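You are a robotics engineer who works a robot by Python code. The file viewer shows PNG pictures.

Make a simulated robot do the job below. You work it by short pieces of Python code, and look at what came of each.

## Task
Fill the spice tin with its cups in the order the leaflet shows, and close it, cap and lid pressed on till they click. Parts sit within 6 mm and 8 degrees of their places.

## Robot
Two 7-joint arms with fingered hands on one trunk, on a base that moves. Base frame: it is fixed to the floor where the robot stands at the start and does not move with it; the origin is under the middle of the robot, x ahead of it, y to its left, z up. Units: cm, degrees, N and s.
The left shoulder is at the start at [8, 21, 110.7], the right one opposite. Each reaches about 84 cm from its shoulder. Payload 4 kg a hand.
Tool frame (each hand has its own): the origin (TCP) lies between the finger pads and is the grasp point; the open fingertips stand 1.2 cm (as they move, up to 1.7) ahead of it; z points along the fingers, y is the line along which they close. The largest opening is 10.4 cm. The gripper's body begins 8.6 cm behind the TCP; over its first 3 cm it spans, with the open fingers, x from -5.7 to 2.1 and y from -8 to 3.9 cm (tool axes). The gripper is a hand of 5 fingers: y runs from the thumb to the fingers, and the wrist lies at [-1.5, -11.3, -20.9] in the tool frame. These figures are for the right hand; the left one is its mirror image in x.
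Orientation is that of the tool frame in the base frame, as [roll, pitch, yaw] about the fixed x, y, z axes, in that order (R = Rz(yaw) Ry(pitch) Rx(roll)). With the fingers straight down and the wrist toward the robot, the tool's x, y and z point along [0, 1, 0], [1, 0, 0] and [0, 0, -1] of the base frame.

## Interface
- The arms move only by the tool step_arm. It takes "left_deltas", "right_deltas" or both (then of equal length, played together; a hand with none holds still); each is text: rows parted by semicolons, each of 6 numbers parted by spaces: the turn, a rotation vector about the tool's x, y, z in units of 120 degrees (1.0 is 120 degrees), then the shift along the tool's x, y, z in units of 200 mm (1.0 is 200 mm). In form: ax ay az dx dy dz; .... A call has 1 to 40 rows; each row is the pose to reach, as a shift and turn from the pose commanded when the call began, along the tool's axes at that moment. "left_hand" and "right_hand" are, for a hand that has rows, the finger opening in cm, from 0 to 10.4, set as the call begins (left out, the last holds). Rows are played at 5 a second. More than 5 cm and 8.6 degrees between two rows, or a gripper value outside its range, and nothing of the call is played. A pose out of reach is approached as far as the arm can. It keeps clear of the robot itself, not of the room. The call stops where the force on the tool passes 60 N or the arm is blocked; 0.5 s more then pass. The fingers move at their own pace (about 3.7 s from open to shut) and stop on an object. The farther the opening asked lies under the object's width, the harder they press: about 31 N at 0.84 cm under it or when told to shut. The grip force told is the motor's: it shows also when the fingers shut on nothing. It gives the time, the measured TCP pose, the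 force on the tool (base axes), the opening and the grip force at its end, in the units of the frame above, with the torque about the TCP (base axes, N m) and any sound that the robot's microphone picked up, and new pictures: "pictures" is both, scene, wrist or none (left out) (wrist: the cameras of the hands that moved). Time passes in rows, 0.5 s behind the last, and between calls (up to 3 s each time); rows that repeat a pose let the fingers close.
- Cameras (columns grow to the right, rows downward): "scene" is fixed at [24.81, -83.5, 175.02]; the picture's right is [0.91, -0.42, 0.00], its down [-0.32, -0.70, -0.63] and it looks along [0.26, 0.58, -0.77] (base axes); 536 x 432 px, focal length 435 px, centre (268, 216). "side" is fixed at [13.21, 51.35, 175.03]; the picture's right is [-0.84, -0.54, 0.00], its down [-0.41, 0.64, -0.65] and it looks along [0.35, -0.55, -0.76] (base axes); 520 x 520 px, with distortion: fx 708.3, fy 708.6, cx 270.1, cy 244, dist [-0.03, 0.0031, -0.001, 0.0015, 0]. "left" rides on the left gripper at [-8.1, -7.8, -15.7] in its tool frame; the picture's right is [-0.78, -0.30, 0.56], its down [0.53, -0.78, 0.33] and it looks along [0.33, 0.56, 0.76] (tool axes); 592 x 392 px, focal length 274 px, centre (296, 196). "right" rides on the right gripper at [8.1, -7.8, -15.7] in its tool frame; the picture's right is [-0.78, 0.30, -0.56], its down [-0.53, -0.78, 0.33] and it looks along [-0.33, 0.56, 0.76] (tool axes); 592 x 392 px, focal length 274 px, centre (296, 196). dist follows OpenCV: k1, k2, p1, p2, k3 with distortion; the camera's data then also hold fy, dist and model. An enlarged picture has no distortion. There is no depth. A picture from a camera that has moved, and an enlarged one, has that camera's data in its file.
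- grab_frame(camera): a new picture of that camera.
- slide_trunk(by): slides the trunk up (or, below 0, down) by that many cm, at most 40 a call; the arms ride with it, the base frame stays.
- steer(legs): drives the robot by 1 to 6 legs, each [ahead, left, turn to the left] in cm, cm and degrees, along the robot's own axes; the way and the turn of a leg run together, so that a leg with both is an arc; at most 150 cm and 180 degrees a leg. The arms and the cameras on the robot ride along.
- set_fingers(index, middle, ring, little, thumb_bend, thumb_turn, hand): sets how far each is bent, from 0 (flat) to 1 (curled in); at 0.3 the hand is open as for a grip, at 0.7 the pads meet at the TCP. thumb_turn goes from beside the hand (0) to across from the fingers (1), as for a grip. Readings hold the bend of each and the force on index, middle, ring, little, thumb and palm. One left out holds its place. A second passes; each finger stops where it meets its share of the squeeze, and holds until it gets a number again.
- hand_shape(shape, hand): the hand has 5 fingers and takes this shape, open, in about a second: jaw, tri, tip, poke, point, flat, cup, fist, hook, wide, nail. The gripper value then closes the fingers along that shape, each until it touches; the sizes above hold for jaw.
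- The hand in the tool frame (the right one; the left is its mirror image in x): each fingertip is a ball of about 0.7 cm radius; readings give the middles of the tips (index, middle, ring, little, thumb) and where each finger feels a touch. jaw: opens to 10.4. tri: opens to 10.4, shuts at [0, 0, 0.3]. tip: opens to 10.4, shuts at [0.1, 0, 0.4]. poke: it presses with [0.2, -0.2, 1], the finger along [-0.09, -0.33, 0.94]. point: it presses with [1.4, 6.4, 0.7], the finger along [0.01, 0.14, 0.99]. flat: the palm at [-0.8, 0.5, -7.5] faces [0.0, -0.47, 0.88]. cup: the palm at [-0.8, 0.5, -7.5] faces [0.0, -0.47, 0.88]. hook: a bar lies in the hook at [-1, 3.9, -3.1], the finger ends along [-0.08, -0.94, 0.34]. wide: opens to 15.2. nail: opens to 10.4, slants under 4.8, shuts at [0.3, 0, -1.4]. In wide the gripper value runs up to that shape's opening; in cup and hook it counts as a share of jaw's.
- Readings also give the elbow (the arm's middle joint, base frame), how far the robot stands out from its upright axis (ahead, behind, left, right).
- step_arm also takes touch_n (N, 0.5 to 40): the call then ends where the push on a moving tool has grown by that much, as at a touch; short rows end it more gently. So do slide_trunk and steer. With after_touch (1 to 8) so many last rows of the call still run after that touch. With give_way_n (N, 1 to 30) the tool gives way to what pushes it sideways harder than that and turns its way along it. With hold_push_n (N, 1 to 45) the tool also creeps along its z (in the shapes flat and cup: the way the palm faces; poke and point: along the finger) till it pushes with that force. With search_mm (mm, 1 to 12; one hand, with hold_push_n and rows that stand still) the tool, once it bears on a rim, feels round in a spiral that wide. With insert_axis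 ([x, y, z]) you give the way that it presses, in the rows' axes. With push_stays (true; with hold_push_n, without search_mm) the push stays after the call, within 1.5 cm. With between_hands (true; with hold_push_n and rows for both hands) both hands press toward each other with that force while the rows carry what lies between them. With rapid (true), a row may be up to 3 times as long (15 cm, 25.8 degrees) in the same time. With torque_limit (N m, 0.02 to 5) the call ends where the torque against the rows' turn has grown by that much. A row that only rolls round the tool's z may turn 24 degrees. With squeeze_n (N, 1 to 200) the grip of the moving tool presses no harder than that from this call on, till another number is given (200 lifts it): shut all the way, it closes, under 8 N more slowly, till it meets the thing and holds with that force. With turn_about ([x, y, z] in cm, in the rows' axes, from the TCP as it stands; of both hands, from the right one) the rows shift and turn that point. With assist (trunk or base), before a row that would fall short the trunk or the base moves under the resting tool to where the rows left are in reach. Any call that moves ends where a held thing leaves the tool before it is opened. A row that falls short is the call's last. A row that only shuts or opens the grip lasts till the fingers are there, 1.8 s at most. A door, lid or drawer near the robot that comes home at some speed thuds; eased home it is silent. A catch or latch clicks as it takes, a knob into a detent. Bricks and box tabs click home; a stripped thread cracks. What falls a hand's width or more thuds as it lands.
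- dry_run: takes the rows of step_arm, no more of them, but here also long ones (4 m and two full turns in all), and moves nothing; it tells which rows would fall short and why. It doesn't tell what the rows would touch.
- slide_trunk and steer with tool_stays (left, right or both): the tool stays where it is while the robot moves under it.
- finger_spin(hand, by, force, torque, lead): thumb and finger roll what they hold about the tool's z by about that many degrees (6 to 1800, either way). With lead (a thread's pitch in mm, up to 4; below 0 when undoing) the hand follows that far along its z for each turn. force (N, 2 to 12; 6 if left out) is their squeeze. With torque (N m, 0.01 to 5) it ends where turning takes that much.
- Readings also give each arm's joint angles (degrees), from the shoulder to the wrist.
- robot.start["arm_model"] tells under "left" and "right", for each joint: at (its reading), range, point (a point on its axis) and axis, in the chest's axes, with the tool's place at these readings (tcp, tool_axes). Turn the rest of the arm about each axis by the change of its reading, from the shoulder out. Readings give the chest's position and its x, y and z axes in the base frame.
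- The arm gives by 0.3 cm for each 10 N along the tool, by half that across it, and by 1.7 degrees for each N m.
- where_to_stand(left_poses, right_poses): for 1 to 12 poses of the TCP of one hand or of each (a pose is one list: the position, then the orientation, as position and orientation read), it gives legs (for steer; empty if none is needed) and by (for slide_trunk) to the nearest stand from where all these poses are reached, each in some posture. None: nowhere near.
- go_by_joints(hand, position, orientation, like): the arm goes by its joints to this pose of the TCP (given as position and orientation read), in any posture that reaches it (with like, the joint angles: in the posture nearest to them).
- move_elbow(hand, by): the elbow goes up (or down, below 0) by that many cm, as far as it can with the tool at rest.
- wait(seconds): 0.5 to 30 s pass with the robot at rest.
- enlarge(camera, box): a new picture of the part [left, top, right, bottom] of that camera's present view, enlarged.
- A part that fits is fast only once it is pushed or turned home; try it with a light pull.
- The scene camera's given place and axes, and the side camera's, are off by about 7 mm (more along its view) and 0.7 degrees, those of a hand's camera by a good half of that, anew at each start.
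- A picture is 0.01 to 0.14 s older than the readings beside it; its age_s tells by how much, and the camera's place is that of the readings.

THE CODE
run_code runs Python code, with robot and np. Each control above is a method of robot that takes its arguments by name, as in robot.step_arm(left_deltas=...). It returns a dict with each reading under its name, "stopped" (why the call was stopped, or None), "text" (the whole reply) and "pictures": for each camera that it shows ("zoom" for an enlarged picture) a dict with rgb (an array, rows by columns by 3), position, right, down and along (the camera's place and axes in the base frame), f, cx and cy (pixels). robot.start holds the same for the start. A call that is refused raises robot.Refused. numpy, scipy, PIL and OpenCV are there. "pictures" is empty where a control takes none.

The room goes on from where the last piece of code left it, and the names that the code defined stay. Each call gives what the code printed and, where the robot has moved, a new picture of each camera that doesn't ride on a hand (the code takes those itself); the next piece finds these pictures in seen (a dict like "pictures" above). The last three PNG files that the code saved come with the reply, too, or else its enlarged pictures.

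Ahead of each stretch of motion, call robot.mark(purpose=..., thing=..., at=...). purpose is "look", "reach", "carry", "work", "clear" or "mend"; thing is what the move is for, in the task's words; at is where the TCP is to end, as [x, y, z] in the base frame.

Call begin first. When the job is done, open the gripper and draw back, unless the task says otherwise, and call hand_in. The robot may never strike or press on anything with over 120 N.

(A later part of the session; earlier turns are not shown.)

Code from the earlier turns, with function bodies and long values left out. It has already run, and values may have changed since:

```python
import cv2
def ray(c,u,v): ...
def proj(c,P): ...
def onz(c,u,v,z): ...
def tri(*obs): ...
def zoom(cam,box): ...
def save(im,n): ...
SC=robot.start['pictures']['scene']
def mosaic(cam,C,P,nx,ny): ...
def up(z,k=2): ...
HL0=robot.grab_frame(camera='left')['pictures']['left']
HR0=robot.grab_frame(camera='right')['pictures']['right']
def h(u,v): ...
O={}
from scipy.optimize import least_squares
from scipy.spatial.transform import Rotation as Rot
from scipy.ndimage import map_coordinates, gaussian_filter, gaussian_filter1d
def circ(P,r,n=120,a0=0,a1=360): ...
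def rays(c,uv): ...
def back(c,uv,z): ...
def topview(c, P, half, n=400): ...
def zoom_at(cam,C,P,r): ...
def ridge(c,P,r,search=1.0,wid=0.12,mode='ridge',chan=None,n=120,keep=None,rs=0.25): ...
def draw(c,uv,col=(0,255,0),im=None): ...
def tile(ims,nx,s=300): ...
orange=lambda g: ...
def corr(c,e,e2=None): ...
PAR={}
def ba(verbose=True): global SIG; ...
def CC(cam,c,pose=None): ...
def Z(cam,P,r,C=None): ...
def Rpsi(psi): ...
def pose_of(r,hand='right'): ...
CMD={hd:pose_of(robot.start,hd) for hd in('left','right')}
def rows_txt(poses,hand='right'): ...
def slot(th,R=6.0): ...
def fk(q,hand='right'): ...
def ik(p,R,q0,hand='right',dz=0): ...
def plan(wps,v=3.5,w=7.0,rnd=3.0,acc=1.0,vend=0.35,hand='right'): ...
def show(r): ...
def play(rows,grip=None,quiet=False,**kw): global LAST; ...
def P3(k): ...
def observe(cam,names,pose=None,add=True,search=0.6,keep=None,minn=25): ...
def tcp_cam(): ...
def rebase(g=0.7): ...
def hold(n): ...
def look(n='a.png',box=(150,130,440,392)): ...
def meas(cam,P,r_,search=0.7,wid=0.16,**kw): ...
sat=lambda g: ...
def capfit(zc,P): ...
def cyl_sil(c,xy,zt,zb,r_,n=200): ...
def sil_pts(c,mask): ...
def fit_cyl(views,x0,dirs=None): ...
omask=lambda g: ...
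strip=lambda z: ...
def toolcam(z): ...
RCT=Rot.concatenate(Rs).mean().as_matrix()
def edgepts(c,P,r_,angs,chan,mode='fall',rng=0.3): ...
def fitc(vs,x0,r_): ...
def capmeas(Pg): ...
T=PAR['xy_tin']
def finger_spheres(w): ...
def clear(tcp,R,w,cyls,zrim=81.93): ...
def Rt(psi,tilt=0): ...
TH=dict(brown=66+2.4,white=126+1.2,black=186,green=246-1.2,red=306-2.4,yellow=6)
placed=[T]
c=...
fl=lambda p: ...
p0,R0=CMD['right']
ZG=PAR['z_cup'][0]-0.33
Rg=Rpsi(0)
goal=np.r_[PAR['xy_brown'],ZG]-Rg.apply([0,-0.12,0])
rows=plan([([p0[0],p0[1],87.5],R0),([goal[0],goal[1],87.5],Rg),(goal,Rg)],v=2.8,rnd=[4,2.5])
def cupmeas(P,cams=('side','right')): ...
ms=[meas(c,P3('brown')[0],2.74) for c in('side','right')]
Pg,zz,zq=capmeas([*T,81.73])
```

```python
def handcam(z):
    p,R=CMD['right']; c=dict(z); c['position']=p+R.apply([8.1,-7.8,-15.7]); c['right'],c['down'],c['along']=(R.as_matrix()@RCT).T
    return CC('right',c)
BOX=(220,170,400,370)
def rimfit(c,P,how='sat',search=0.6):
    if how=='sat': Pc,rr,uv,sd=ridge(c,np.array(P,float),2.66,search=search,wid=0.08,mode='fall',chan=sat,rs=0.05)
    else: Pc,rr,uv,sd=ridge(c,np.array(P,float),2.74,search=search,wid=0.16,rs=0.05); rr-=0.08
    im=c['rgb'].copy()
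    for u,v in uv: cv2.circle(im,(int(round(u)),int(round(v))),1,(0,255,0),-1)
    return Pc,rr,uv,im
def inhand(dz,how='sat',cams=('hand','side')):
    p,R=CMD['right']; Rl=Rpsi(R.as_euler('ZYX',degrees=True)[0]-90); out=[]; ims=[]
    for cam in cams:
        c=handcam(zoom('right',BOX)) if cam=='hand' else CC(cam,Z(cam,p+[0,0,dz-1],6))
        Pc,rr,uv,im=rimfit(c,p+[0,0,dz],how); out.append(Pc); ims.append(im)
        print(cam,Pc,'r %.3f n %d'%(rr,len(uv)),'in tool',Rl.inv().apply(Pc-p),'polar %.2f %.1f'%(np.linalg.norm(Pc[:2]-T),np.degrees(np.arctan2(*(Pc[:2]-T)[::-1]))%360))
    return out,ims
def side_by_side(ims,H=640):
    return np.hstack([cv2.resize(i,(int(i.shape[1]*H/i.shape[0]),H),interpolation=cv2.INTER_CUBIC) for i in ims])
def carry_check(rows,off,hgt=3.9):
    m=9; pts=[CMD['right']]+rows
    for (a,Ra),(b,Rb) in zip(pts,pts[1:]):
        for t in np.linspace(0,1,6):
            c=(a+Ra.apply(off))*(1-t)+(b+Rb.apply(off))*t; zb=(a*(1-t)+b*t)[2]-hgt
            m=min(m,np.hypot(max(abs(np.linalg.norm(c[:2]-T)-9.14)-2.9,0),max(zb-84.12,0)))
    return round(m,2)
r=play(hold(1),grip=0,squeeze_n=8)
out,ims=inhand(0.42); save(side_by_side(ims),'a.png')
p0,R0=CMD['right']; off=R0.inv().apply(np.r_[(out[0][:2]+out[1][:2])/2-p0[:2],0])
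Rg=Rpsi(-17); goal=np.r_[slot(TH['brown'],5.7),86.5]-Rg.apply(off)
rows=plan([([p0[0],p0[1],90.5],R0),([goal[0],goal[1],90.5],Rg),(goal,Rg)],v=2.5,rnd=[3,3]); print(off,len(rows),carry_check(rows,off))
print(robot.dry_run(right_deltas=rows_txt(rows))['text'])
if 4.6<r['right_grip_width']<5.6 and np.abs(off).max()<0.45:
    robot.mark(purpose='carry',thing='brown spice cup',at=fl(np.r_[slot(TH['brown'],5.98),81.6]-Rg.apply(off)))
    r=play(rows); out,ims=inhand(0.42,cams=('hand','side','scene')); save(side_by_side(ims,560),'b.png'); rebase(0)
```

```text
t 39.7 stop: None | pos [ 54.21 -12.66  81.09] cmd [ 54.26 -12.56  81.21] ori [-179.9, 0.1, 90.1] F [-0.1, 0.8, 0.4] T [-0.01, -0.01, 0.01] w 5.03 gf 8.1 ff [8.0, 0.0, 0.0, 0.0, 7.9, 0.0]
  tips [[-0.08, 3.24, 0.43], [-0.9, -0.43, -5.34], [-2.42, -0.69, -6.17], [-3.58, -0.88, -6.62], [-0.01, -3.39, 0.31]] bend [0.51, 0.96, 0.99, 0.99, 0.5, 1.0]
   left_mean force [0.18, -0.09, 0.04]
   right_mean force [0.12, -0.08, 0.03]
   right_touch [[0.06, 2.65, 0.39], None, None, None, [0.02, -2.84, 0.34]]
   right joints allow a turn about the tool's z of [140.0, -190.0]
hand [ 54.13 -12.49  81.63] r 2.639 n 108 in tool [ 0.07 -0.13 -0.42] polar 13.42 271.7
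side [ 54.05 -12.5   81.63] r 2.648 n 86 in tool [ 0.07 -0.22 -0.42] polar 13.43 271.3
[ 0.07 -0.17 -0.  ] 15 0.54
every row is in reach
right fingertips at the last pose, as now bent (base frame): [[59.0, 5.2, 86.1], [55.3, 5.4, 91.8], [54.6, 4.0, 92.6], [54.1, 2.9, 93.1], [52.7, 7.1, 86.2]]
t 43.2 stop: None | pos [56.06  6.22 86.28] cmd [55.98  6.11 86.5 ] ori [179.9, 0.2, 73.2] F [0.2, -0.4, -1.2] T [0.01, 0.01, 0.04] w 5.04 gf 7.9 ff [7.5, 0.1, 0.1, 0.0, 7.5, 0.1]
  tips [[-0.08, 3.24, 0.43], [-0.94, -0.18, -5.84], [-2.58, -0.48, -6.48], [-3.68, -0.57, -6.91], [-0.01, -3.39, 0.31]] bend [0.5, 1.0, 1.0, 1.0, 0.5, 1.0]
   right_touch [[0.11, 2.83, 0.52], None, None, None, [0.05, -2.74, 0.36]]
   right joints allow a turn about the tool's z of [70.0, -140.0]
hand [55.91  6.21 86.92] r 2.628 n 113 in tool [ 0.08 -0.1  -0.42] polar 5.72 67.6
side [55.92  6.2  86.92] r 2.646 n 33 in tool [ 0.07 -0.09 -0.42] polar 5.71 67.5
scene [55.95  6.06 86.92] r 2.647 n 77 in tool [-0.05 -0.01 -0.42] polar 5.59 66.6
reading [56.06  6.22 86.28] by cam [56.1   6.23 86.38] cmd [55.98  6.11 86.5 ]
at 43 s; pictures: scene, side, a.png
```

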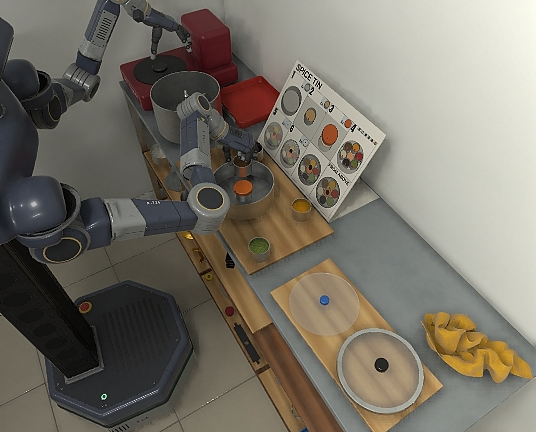

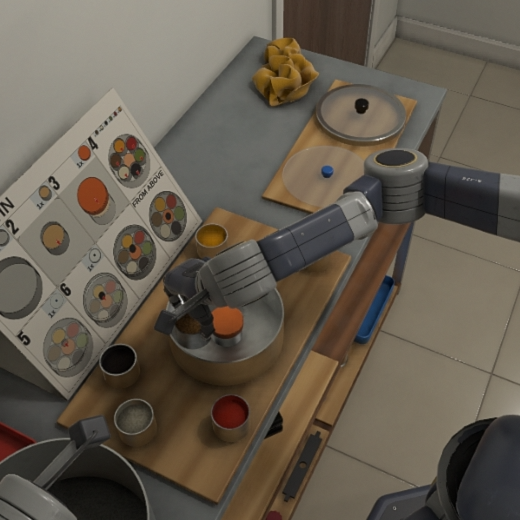

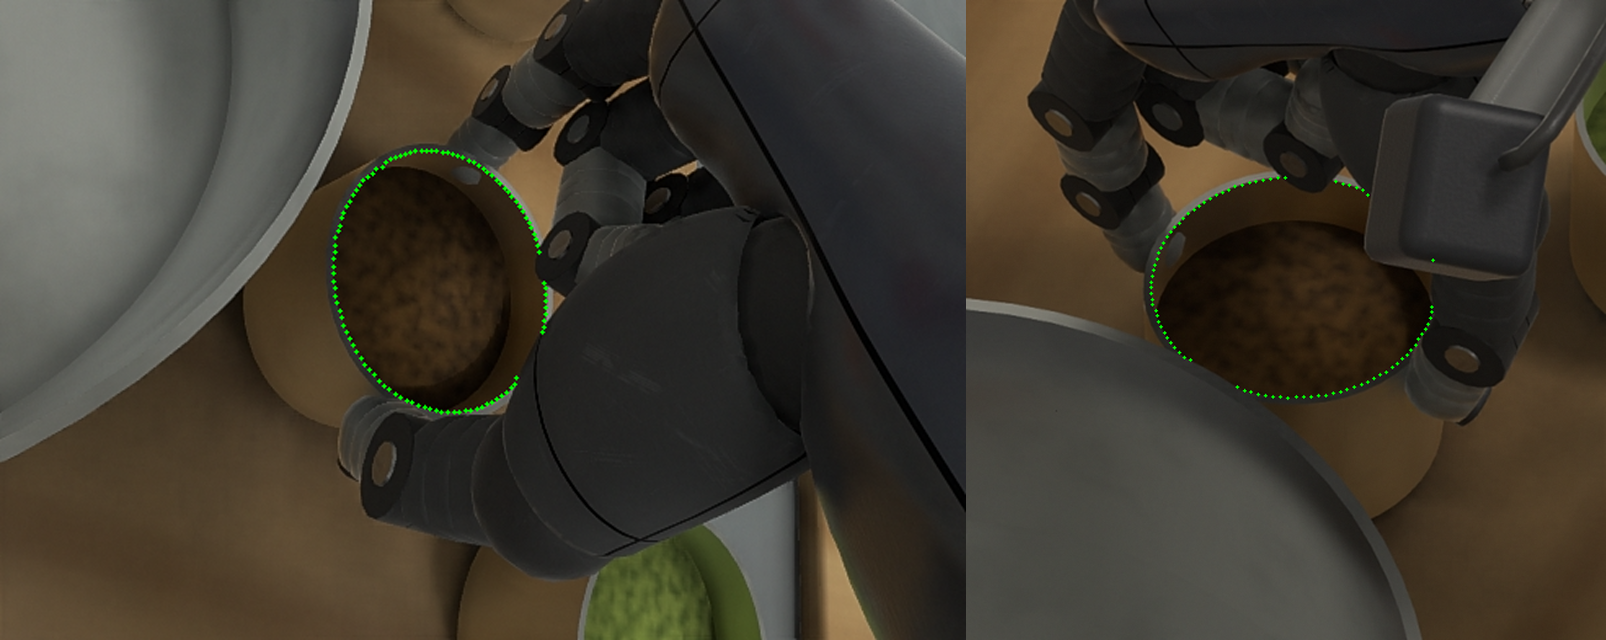

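```python
def locate(P,how='sat',cams=('side','scene'),minn=20):
    vs=[];ims=[]
    for cam in cams:
        c=CC(cam,Z(cam,np.array(P)-[0,0,1],6)); Pc,rr,uv,im=rimfit(c,P,how); ims.append(im); print(' ',cam,Pc,'r %.3f n %d'%(rr,len(uv)))
        if len(uv)>=minn and abs(rr-2.65)<0.05: vs.append((c,uv,0,2.65 if how=='sat' else 2.74))
    f=lambda x:np.concatenate([np.linalg.norm(back(c,u,x[2]+dz)[:,:2]-x[:2],axis=1)-rr for c,u,dz,rr in vs]+[[(x[2]-P[2])*0.1]])
    x=least_squares(f,P,loss='soft_l1',f_scale=0.03).x
    print('located',x,'from',len(vs),'polar %.2f %.1f'%(np.linalg.norm(x[:2]-T),np.degrees(np.arctan2(*(x[:2]-T)[::-1]))%360)); return x,ims
def lower(d,zend,touch=3):
    p0,R0=CMD['right']; xy=p0[:2]+d; zs_=[p0[2]-0.15]
    while zs_[-1]-zend>0.9: zs_.append(zs_[-1]-0.48)
    zs_+=list(zend+(zs_[-1]-zend)*np.array([.55,.25,.08,0]))
    r=play([(np.r_[xy,z],R0) for z in zs_],touch_n=touch)
    if r['stopped']: CMD['right']=(np.r_[xy,max(zend,r['right_position'][2]+0.05)],R0)
    return r
X,ims=locate(np.array([55.95,6.15,86.85]))
d=slot(TH['brown'],5.98)-X[:2]; zend=CMD['right'][0][2]-(X[2]-81.92)-0.03; print(d,zend)
r=lower(d,zend)
X,ims=locate(np.r_[slot(TH['brown'],5.98),81.92]); save(side_by_side(ims,600),'b.png'); z=look()
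```

```text
side [55.95  6.17 86.85] r 2.640 n 35
  scene [55.98  6.1  86.85] r 2.655 n 77
located [55.98  6.14 86.81] from 2 polar 5.68 66.7
[-0.05  0.35] 81.58174658871368
t 46.1 stop: None | pos [55.98  6.6  81.63] cmd [55.93  6.45 81.58] ori [179.9, 0.2, 73.2] F [-0.6, -0.1, -0.7] T [0.01, -0.01, -0.01] w 5.04 gf 8.1 ff [7.5, 0.0, 0.0, 0.1, 7.6, 0.1]
  tips [[-0.08, 3.24, 0.43], [-0.94, -0.18, -5.84], [-2.58, -0.48, -6.48], [-3.68, -0.57, -6.91], [-0.01, -3.39, 0.31]] bend [0.5, 1.0, 1.0, 1.0, 0.5, 1.0]
   right_touch [[0.12, 2.83, 0.37], None, None, None, [0.14, -2.79, 0.35]]
   right joints allow a turn about the tool's z of [60.0, -140.0]
  side [55.62  6.08 81.92] r 2.821 n 20
  scene [55.86  6.59 81.92] r 2.656 n 74
located [55.8   6.42 82.1 ] from 1 polar 5.88 69.4
at 46 s; pictures: scene, side, b.png, a.png
```

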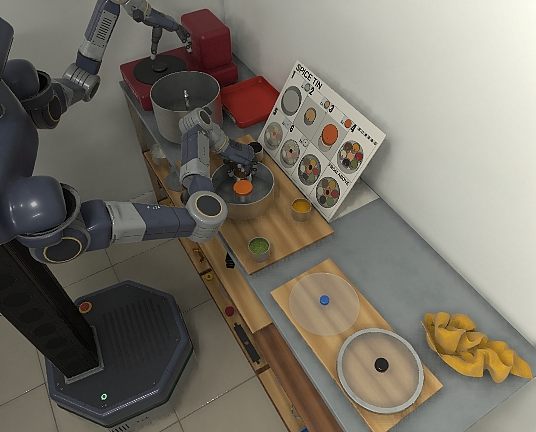

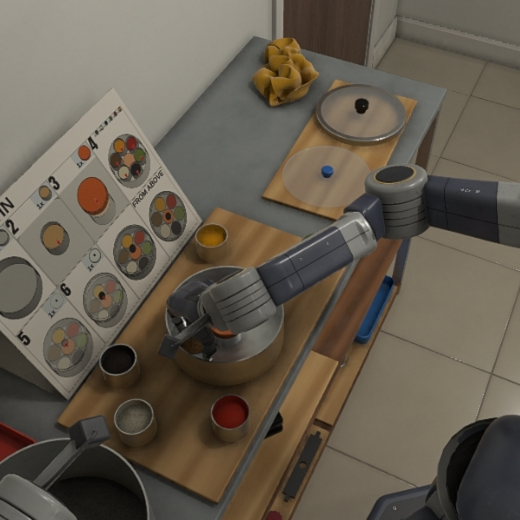

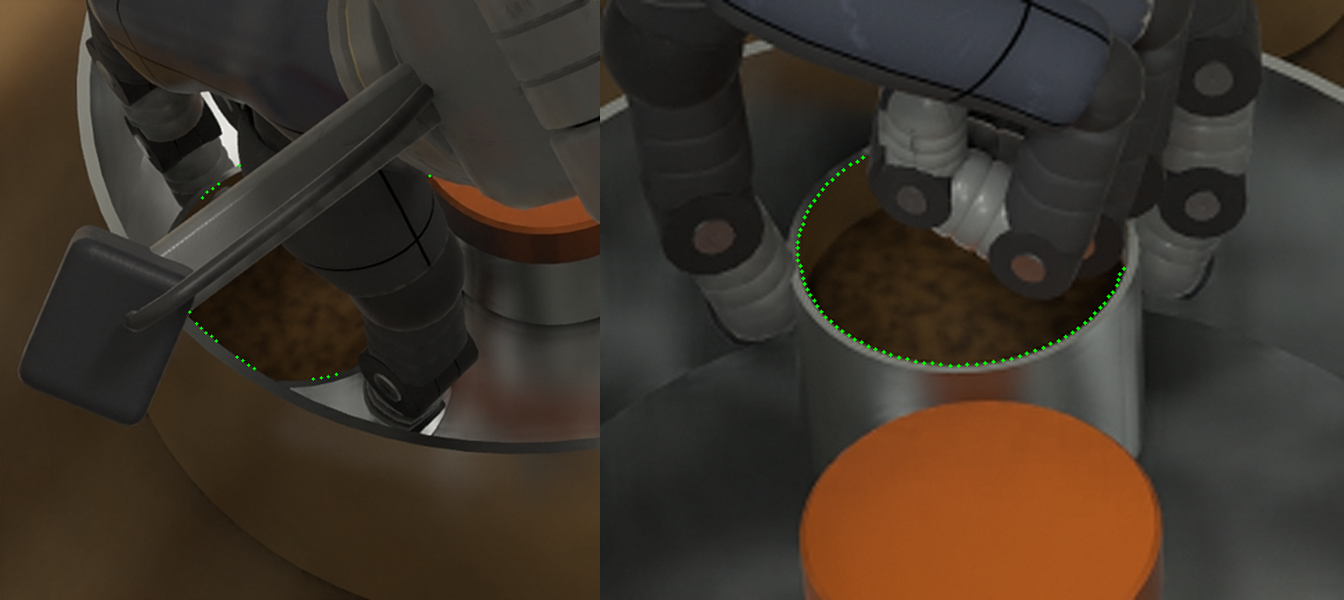

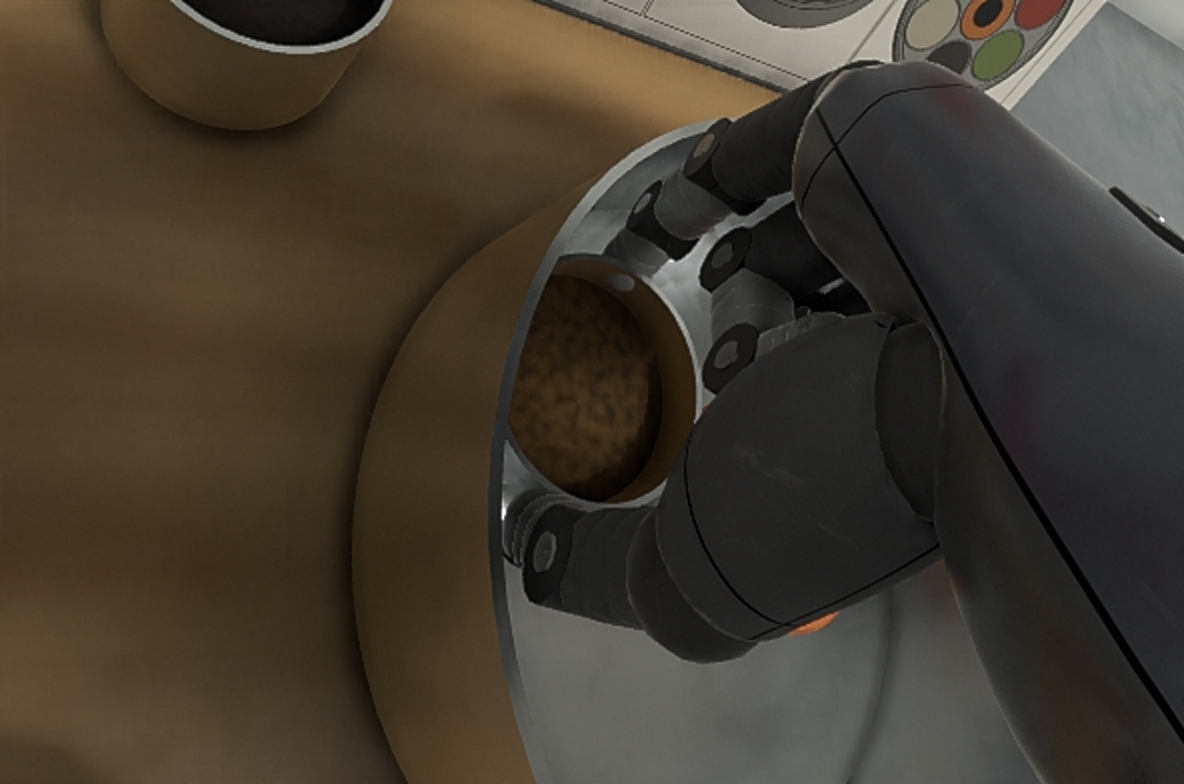

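```python
p0,R0=CMD['right']
robot.mark(purpose='clear',thing='brown spice cup',at=fl(p0-[0,0,.08]))
r=play([(p0-[0,0,.08],R0)],grip=6.2)
X,ims=locate(np.r_[slot(TH['brown'],5.98),81.92]); save(side_by_side(ims,600),'b.png')
HLc=CC('left',HL0,'left0'); SCc=CC('scene',SC)
ua=np.array([h(*q) for q in[(850,269),(1100,490),(880,743),(601,500),(700,316),(1010,322),(720,700)]]); ub=np.array([(151,93),(220,89),(186,71),(186,110.5)])
f=lambda x:np.concatenate([np.linalg.norm(back(c,u,x[2])[:,:2]-x[:2],axis=1)-x[3] for c,u in((HLc,ua),(SCc,ub))])
s=least_squares(f,[52,38,90,11]); POT=s.x; print(POT,s.fun)
```

```text
t 47.4 stop: None | pos [55.97  6.52 81.38] cmd [55.93  6.45 81.5 ] ori [179.9, 0.2, 73.2] F [0.6, 0.2, -0.4] T [0.01, -0.01, 0.02] w 6.27 gf 0.0 ff [0.1, 0.0, 0.0, 0.1, 0.0, 0.1]
  tips [[0.05, 3.85, 0.4], [-0.87, -0.44, -4.97], [-2.5, -0.74, -5.91], [-3.68, -0.82, -6.39], [0.05, -3.99, 0.29]] bend [0.46, 0.95, 0.98, 0.98, 0.45, 1.0]
   right joints allow a turn about the tool's z of [60.0, -140.0]
  side [55.64  6.17 81.92] r 2.722 n 22
  scene [55.78  6.53 81.92] r 2.646 n 76
located [55.81  6.59 81.85] from 1 polar 6.04 69.9
[50.21 40.91 91.34 11.21] [-0.08 -0.02  0.17 -0.03 -0.25  0.08 -0.05 -0.09  0.31  0.08 -0.11]
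at 47 s; pictures: scene, side, b.png
```

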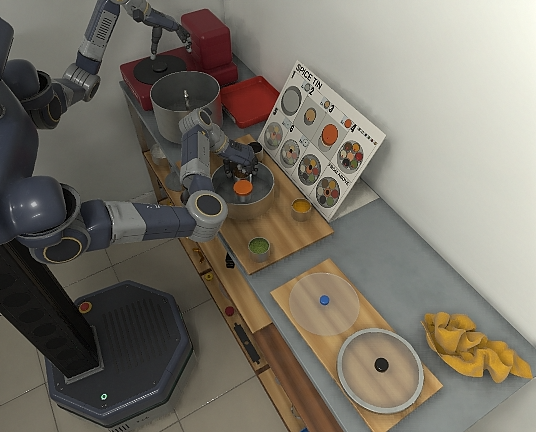

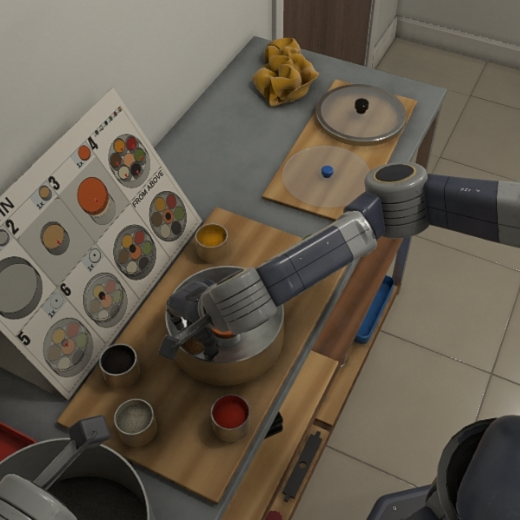

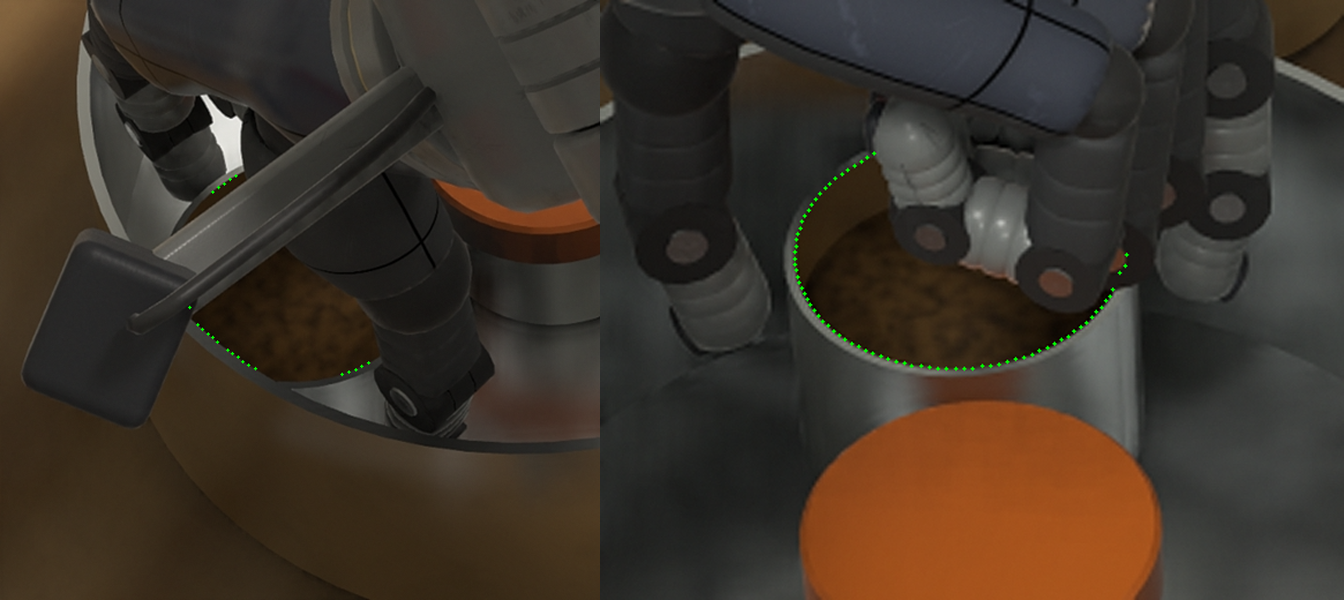

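```python
p0,R0=CMD['right']
Rg=Rpsi(46); goal=np.r_[PAR['xy_white'],ZG+0.08]-Rg.apply([-0.05,-0.1,0])
robot.mark(purpose='reach',thing='white spice cup',at=fl(goal))
rows=plan([([p0[0],p0[1],88],R0),([goal[0],goal[1],88],Rg),(goal,Rg)],v=2.8,w=7.8,rnd=[2.8,4.5])
r=play(rows,grip=6.7)
out,ims=inhand(0.33,how='ridge'); rebase(0)
PL={}
PL['brown'],im2=locate(np.r_[slot(TH['brown'],5.98),81.92])
save(side_by_side(ims,600),'a.png'); save(side_by_side(im2,500),'b.png')
```

```text
t 50.8 stop: None | pos [55.48 21.81 81.19] cmd [55.6  21.75 81.29] ori [180.0, 0.0, 136.2] F [0.3, 0.2, 0.3] T [0.02, -0.01, 0.01] w 6.74 gf 0.1 ff [0.0, 0.1, 0.0, 0.1, 0.0, 0.0]
  tips [[0.0, 3.98, 0.43], [-0.87, -0.43, -4.7], [-2.46, -0.68, -5.67], [-3.68, -0.76, -6.26], [0.02, -4.1, 0.26]] bend [0.44, 0.93, 0.95, 0.96, 0.44, 1.0]
   right joints allow a turn about the tool's z of [70.0, -50.0]
hand [55.67 21.67 81.62] r 2.663 n 58 in tool [-0.11 -0.   -0.33] polar 20.84 84.7
side [55.48 21.62 81.62] r 2.598 n 51 in tool [-0.01 -0.17 -0.33] polar 20.77 85.2
reading [55.48 21.81 81.19] by cam [55.52 21.73 81.09] cmd [55.6  21.75 81.29]
  side [55.83  6.48 81.92] r 2.690 n 30
  scene [55.78  6.51 81.92] r 2.645 n 120
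located [55.77  6.5  81.93] from 2 polar 5.94 69.9
at 51 s; pictures: scene, side, a.png, b.png
```

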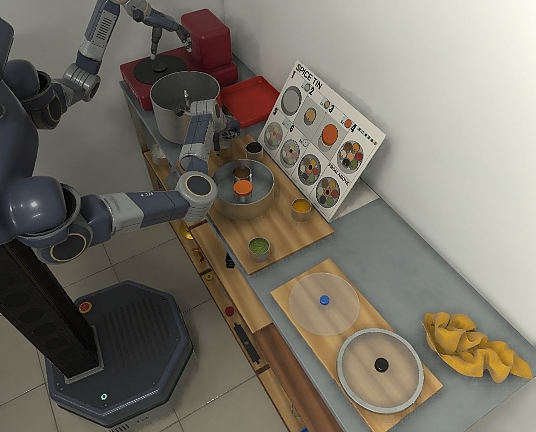

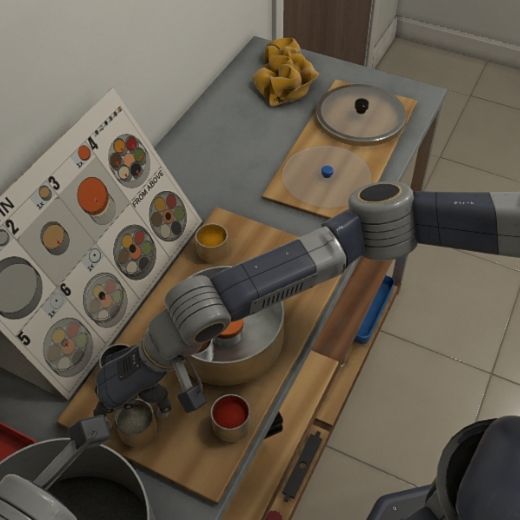

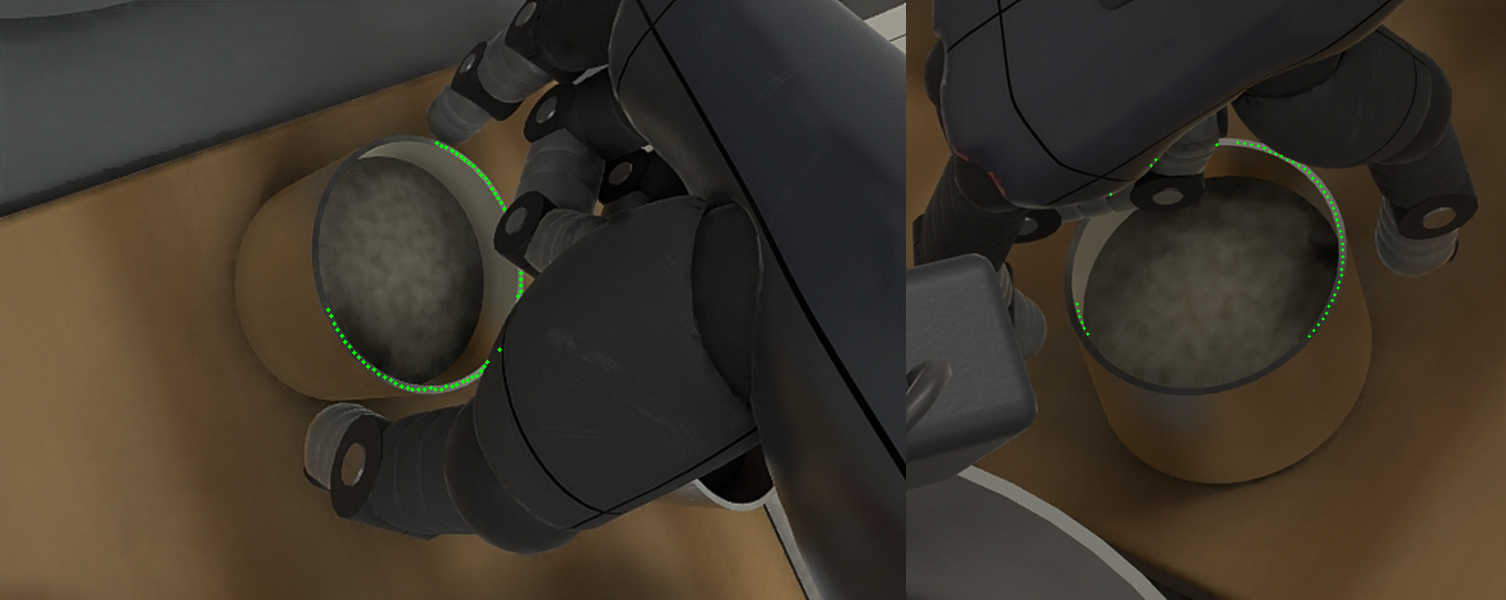

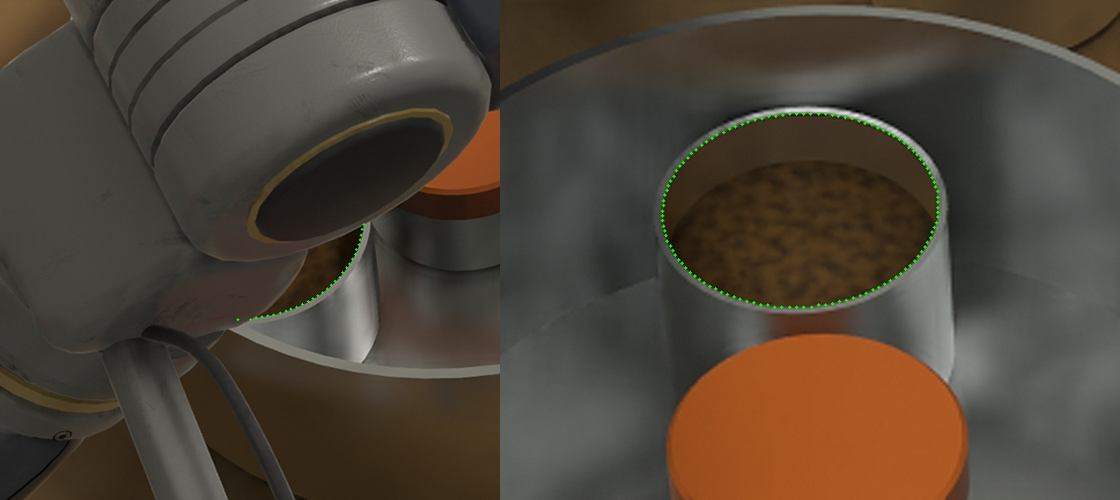

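```python
from scipy.optimize import minimize
def band(c,P,radii=(2.65,2.82),search=0.5,n=120,e=0.035,clip=12,angs=None):
    lab=cv2.cvtColor(cv2.GaussianBlur(c['rgb'],(0,0),0.7).astype(np.float32)/255,cv2.COLOR_RGB2Lab)
    t=np.linspace(0,2*np.pi,n,endpoint=False) if angs is None else np.radians(angs); U=np.stack([np.cos(t),np.sin(t),0*t],-1); P=np.array(P,float)
    def samp(Q):
        uv=proj(c,Q); return np.stack([map_coordinates(lab[...,k],[uv[...,1],uv[...,0]],order=1,mode='nearest') for k in range(3)],-1)
    def sc(D,k=1.0):
        Q=(P+np.c_[D,np.zeros(len(D))])[:,None]
        g=[np.tanh(np.linalg.norm(samp(Q+(r_*k-e)*U)-samp(Q+(r_*k+e)*U),axis=-1)/clip) for r_ in radii]
        return (sum(g)/len(g)+np.prod(g,0)**(1/len(g))).mean(1)/2
    s=np.arange(-search,search+1e-6,0.03); X,Y=np.meshgrid(s,s); D=np.c_[X.ravel(),Y.ravel()]; d0=D[sc(D).argmax()]
    o=minimize(lambda x:-sc(x[None,:2],1+x[2]/radii[0])[0],np.r_[d0,0],method='Nelder-Mead',options=dict(xatol=2e-3,fatol=1e-4,initial_simplex=np.r_[d0,0]+np.vstack([np.zeros(3),0.02*np.eye(3)])))
    Pc=P+[o.x[0],o.x[1],0]; k=1+o.x[2]/radii[0]; im=c['rgb'].copy()
    for r_ in radii:
        for u,v in proj(c,circ(Pc,r_*k,48)): cv2.circle(im,(int(round(u)),int(round(v))),1,(0,255,0),-1)
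    return Pc,k,-o.fun,im
def polar(x): return 'R %.2f th %.1f'%(np.linalg.norm(x[:2]-T),np.degrees(np.arctan2(*(x[:2]-T)[::-1]))%360)
def loc(P,cams=('hand','side','scene'),radii=(2.65,2.82),thr=0.25,**kw):
    P=np.array(P,float); out={}; ims=[]; obs=[]; p,R=CMD['right']; Rl=Rpsi(R.as_euler('ZYX',degrees=True)[0]-90)
    for cam in cams:
        if cam=='hand': c=handcam(zoom_at('right',handcam(HR0),P-[0,0,1],radii[-1]+3))
        else: c=CC(cam,Z(cam,P-[0,0,1],radii[-1]+3))
        Pc,k,s,im=band(c,P,radii,**kw); ims.append(im); out[cam]=Pc
        print(' ',cam,Pc,'k %.3f s %.2f'%(k,s),'tool',Rl.inv().apply(Pc-p),polar(Pc))
        if cam!='hand' and s>thr and abs(k-1)<0.015: obs.append((c,*proj(c,Pc)))
    if len(obs)==2:
        out['X'],e=tri(*obs); print('  both',out['X'],round(e[0],3),polar(out['X']))
    return out,ims
TH=dict(brown=69.9,white=128.8,black=187.6,green=246.3,red=305,yellow=7.4)
r=play(hold(1),grip=0,squeeze_n=8)
p0,R0=CMD['right']; out,ims=loc(np.r_[p0[:2],81.54]); out2,_=loc(p0+[0,0,.38],cams=('hand',))
off=R0.inv().apply(np.r_[out2['hand'][:2]-p0[:2],0])
Rg=Rpsi(46.5); goal=np.r_[slot(TH['white'],5.7),86.6]-Rg.apply(off)
rows=plan([([p0[0],p0[1],90.7],R0),([goal[0],goal[1],90.7],Rg),(goal,Rg)],v=2.5,rnd=[4,1.8]); cc=carry_check(rows,off); print(off,len(rows),cc)
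if 4.6<r['right_grip_width']<5.6 and np.abs(off).max()<0.45 and cc>0.35:
    robot.mark(purpose='carry',thing='white spice cup',at=fl(np.r_[slot(TH['white'],5.98),81.6]-Rg.apply(off)))
    r=play(rows); out,ims2=loc(CMD['right'][0]+[0,0,.38]); rebase(0); save(side_by_side(ims2,420),'b.png')
save(side_by_side(ims,420),'a.png')
```

```text
t 52.3 stop: None | pos [55.53 21.73 81.25] cmd [55.6  21.75 81.29] ori [180.0, 0.0, 136.2] F [-0.2, 0.8, -0.5] T [0.01, -0.01, -0.02] w 5.05 gf 8.2 ff [7.1, 0.0, 0.0, 0.0, 7.3, 0.0]
  tips [[-0.03, 3.32, 0.38], [-0.96, -0.37, -5.29], [-2.41, -0.72, -6.11], [-3.64, -0.89, -6.64], [0.09, -3.29, 0.34]] bend [0.5, 0.96, 0.99, 0.99, 0.51, 1.0]
   left_mean force [-0.04, -0.05, 0.16]
   right_mean force [-0.32, -0.12, 0.11]
   right_touch [[0.01, 2.72, 0.47], None, None, None, [0.1, -2.82, 0.28]]
   right joints allow a turn about the tool's z of [70.0, -50.0]
  hand [55.68 21.7  81.54] k 1.006 s 0.50 tool [-0.1   0.02 -0.25] R 20.86 th 84.7
  side [55.61 21.66 81.54] k 1.000 s 0.60 tool [-0.07 -0.06 -0.25] R 20.82 th 84.8
  scene [55.63 21.67 81.54] k 1.002 s 0.31 tool [-0.08 -0.03 -0.25] R 20.83 th 84.8
  both [55.62 21.66 81.54] 0.012 R 20.82 th 84.8
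  hand [55.59 21.7  81.67] k 0.998 s 0.48 tool [-0.03 -0.04 -0.38] R 20.86 th 84.9
[-0.03 -0.04 -0.  ] 15 0.54
t 55.7 stop: None | pos [50.17  5.36 86.58] cmd [50.17  5.42 86.6 ] ori [-179.7, 0.2, 136.6] F [1.0, 0.0, -0.3] T [0.03, 0.0, 0.02] w 5.08 gf 7.9 ff [7.5, 0.0, 0.0, 0.0, 7.5, 0.0]
  tips [[-0.03, 3.32, 0.38], [-0.95, -0.26, -5.76], [-2.51, -0.55, -6.64], [-3.65, -0.43, -7.1], [0.09, -3.29, 0.34]] bend [0.5, 1.0, 1.0, 1.0, 0.5, 1.0]
   right_touch [[-0.01, 2.84, 0.42], None, None, None, [0.09, -2.8, 0.3]]
   right joints allow a turn about the tool's z of [150.0, -120.0]
  hand [50.21  5.36 86.98] k 0.999 s 0.53 tool [-0.07 -0.01 -0.38] R 5.67 th 128.4
  side [50.23  5.37 86.98] k 1.001 s 0.53 tool [-0.08  0.   -0.38] R 5.66 th 128.3
  scene [50.25  5.28 86.98] k 1.000 s 0.40 tool [-0.15 -0.04 -0.38] R 5.58 th 128.7
  both [50.26  5.33 86.92] 0.005 R 5.61 th 128.2
reading [50.17  5.36 86.58] by cam [50.14  5.46 86.67] cmd [50.17  5.42 86.6 ]
at 56 s; pictures: scene, side, b.png, a.png
```

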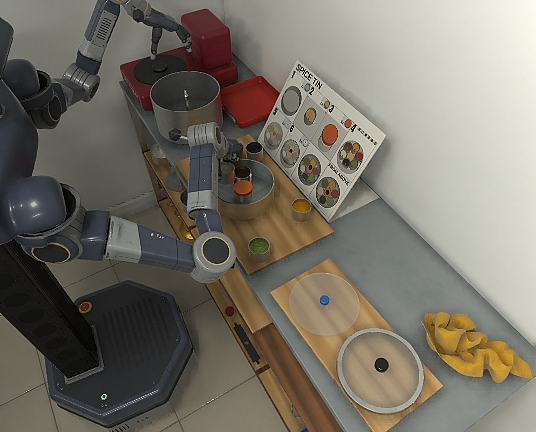

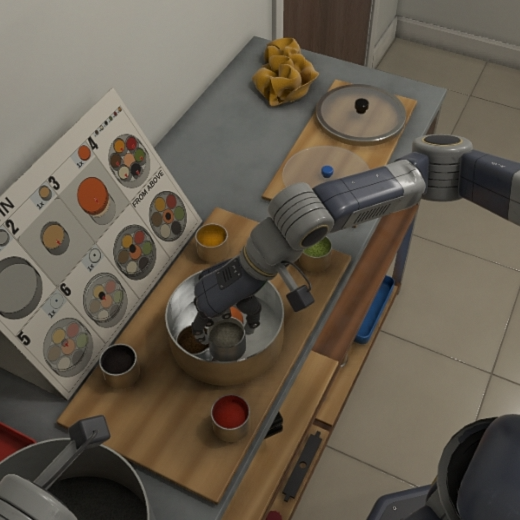

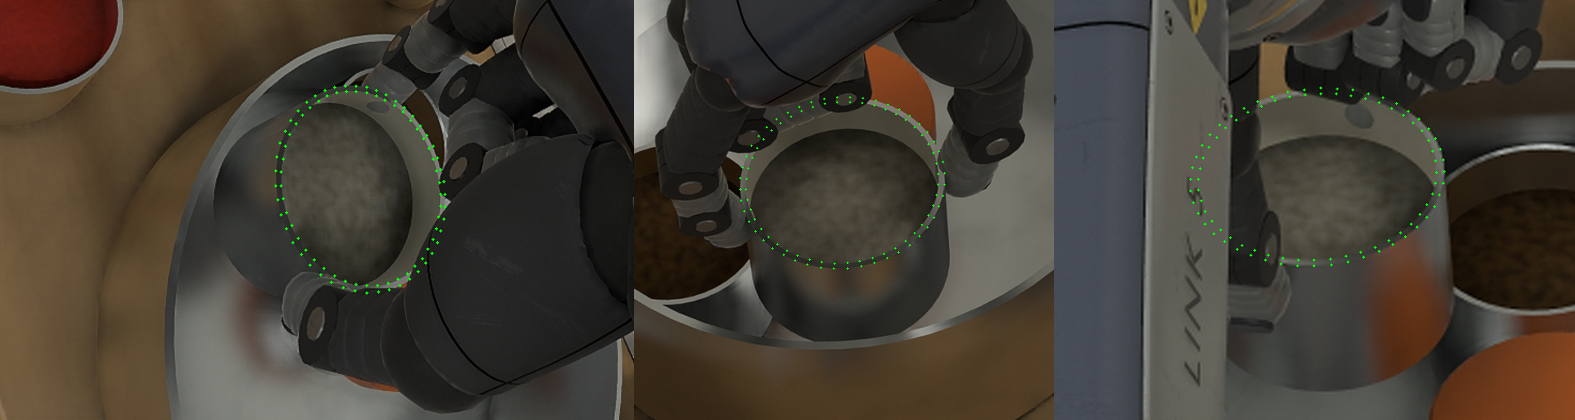

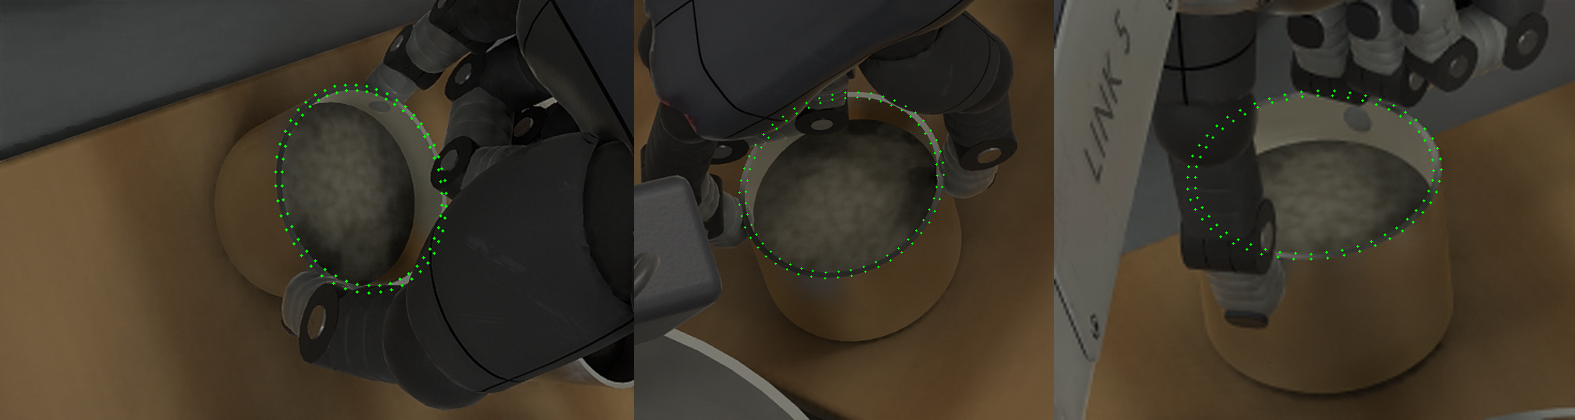

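```python
X=out['X']; d=slot(129.1,5.98)-X[:2]; zend=CMD['right'][0][2]-(X[2]-81.92)-0.03; print(d,zend)
r=lower(d,zend)
out,ims=loc(np.r_[slot(129.1,5.98),81.92]); out2,ims2=loc(PL['brown'],cams=('side','scene')); save(side_by_side(ims,420),'b.png'); save(up(Z('side',np.r_[slot(100),82],7)),'a.png')
```

```text
[-0.3   0.23] 81.56789903405564
t 58.9 stop: None | pos [49.81  5.55 81.58] cmd [49.87  5.65 81.57] ori [-179.7, 0.2, 136.6] F [-0.2, -0.1, -1.1] T [0.01, -0.03, -0.03] w 5.06 gf 8.2 ff [7.5, 0.0, 0.0, 0.0, 7.5, 0.1]
  tips [[-0.03, 3.32, 0.38], [-0.95, -0.26, -5.76], [-2.51, -0.55, -6.64], [-3.65, -0.43, -7.1], [0.09, -3.29, 0.34]] bend [0.5, 1.0, 1.0, 1.0, 0.5, 1.0]
   right_touch [[0.05, 2.84, 0.46], None, None, None, [0.07, -2.78, 0.31]]
   right joints allow a turn about the tool's z of [160.0, -120.0]
  hand [49.94  5.6  81.92] k 1.004 s 0.43 tool [-0.08  0.01 -0.35] R 6.02 th 129.1
  side [49.94  5.48 81.92] k 1.001 s 0.35 tool [-0.17 -0.07 -0.35] R 5.93 th 129.7
  scene [49.95  5.51 81.92] k 0.998 s 0.35 tool [-0.16 -0.05 -0.35] R 5.94 th 129.5
  both [49.94  5.49 81.94] 0.005 R 5.93 th 129.7
  side [55.74  6.48 81.93] k 1.007 s 0.42 tool [-3.69  4.64 -0.37] R 5.90 th 70.1
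  scene [55.78  6.49 81.93] k 0.998 s 0.68 tool [-3.71  4.68 -0.37] R 5.93 th 69.8
  both [55.76  6.48 81.94] 0.019 R 5.91 th 70.0
at 59 s; pictures: scene, side, b.png, a.png
```

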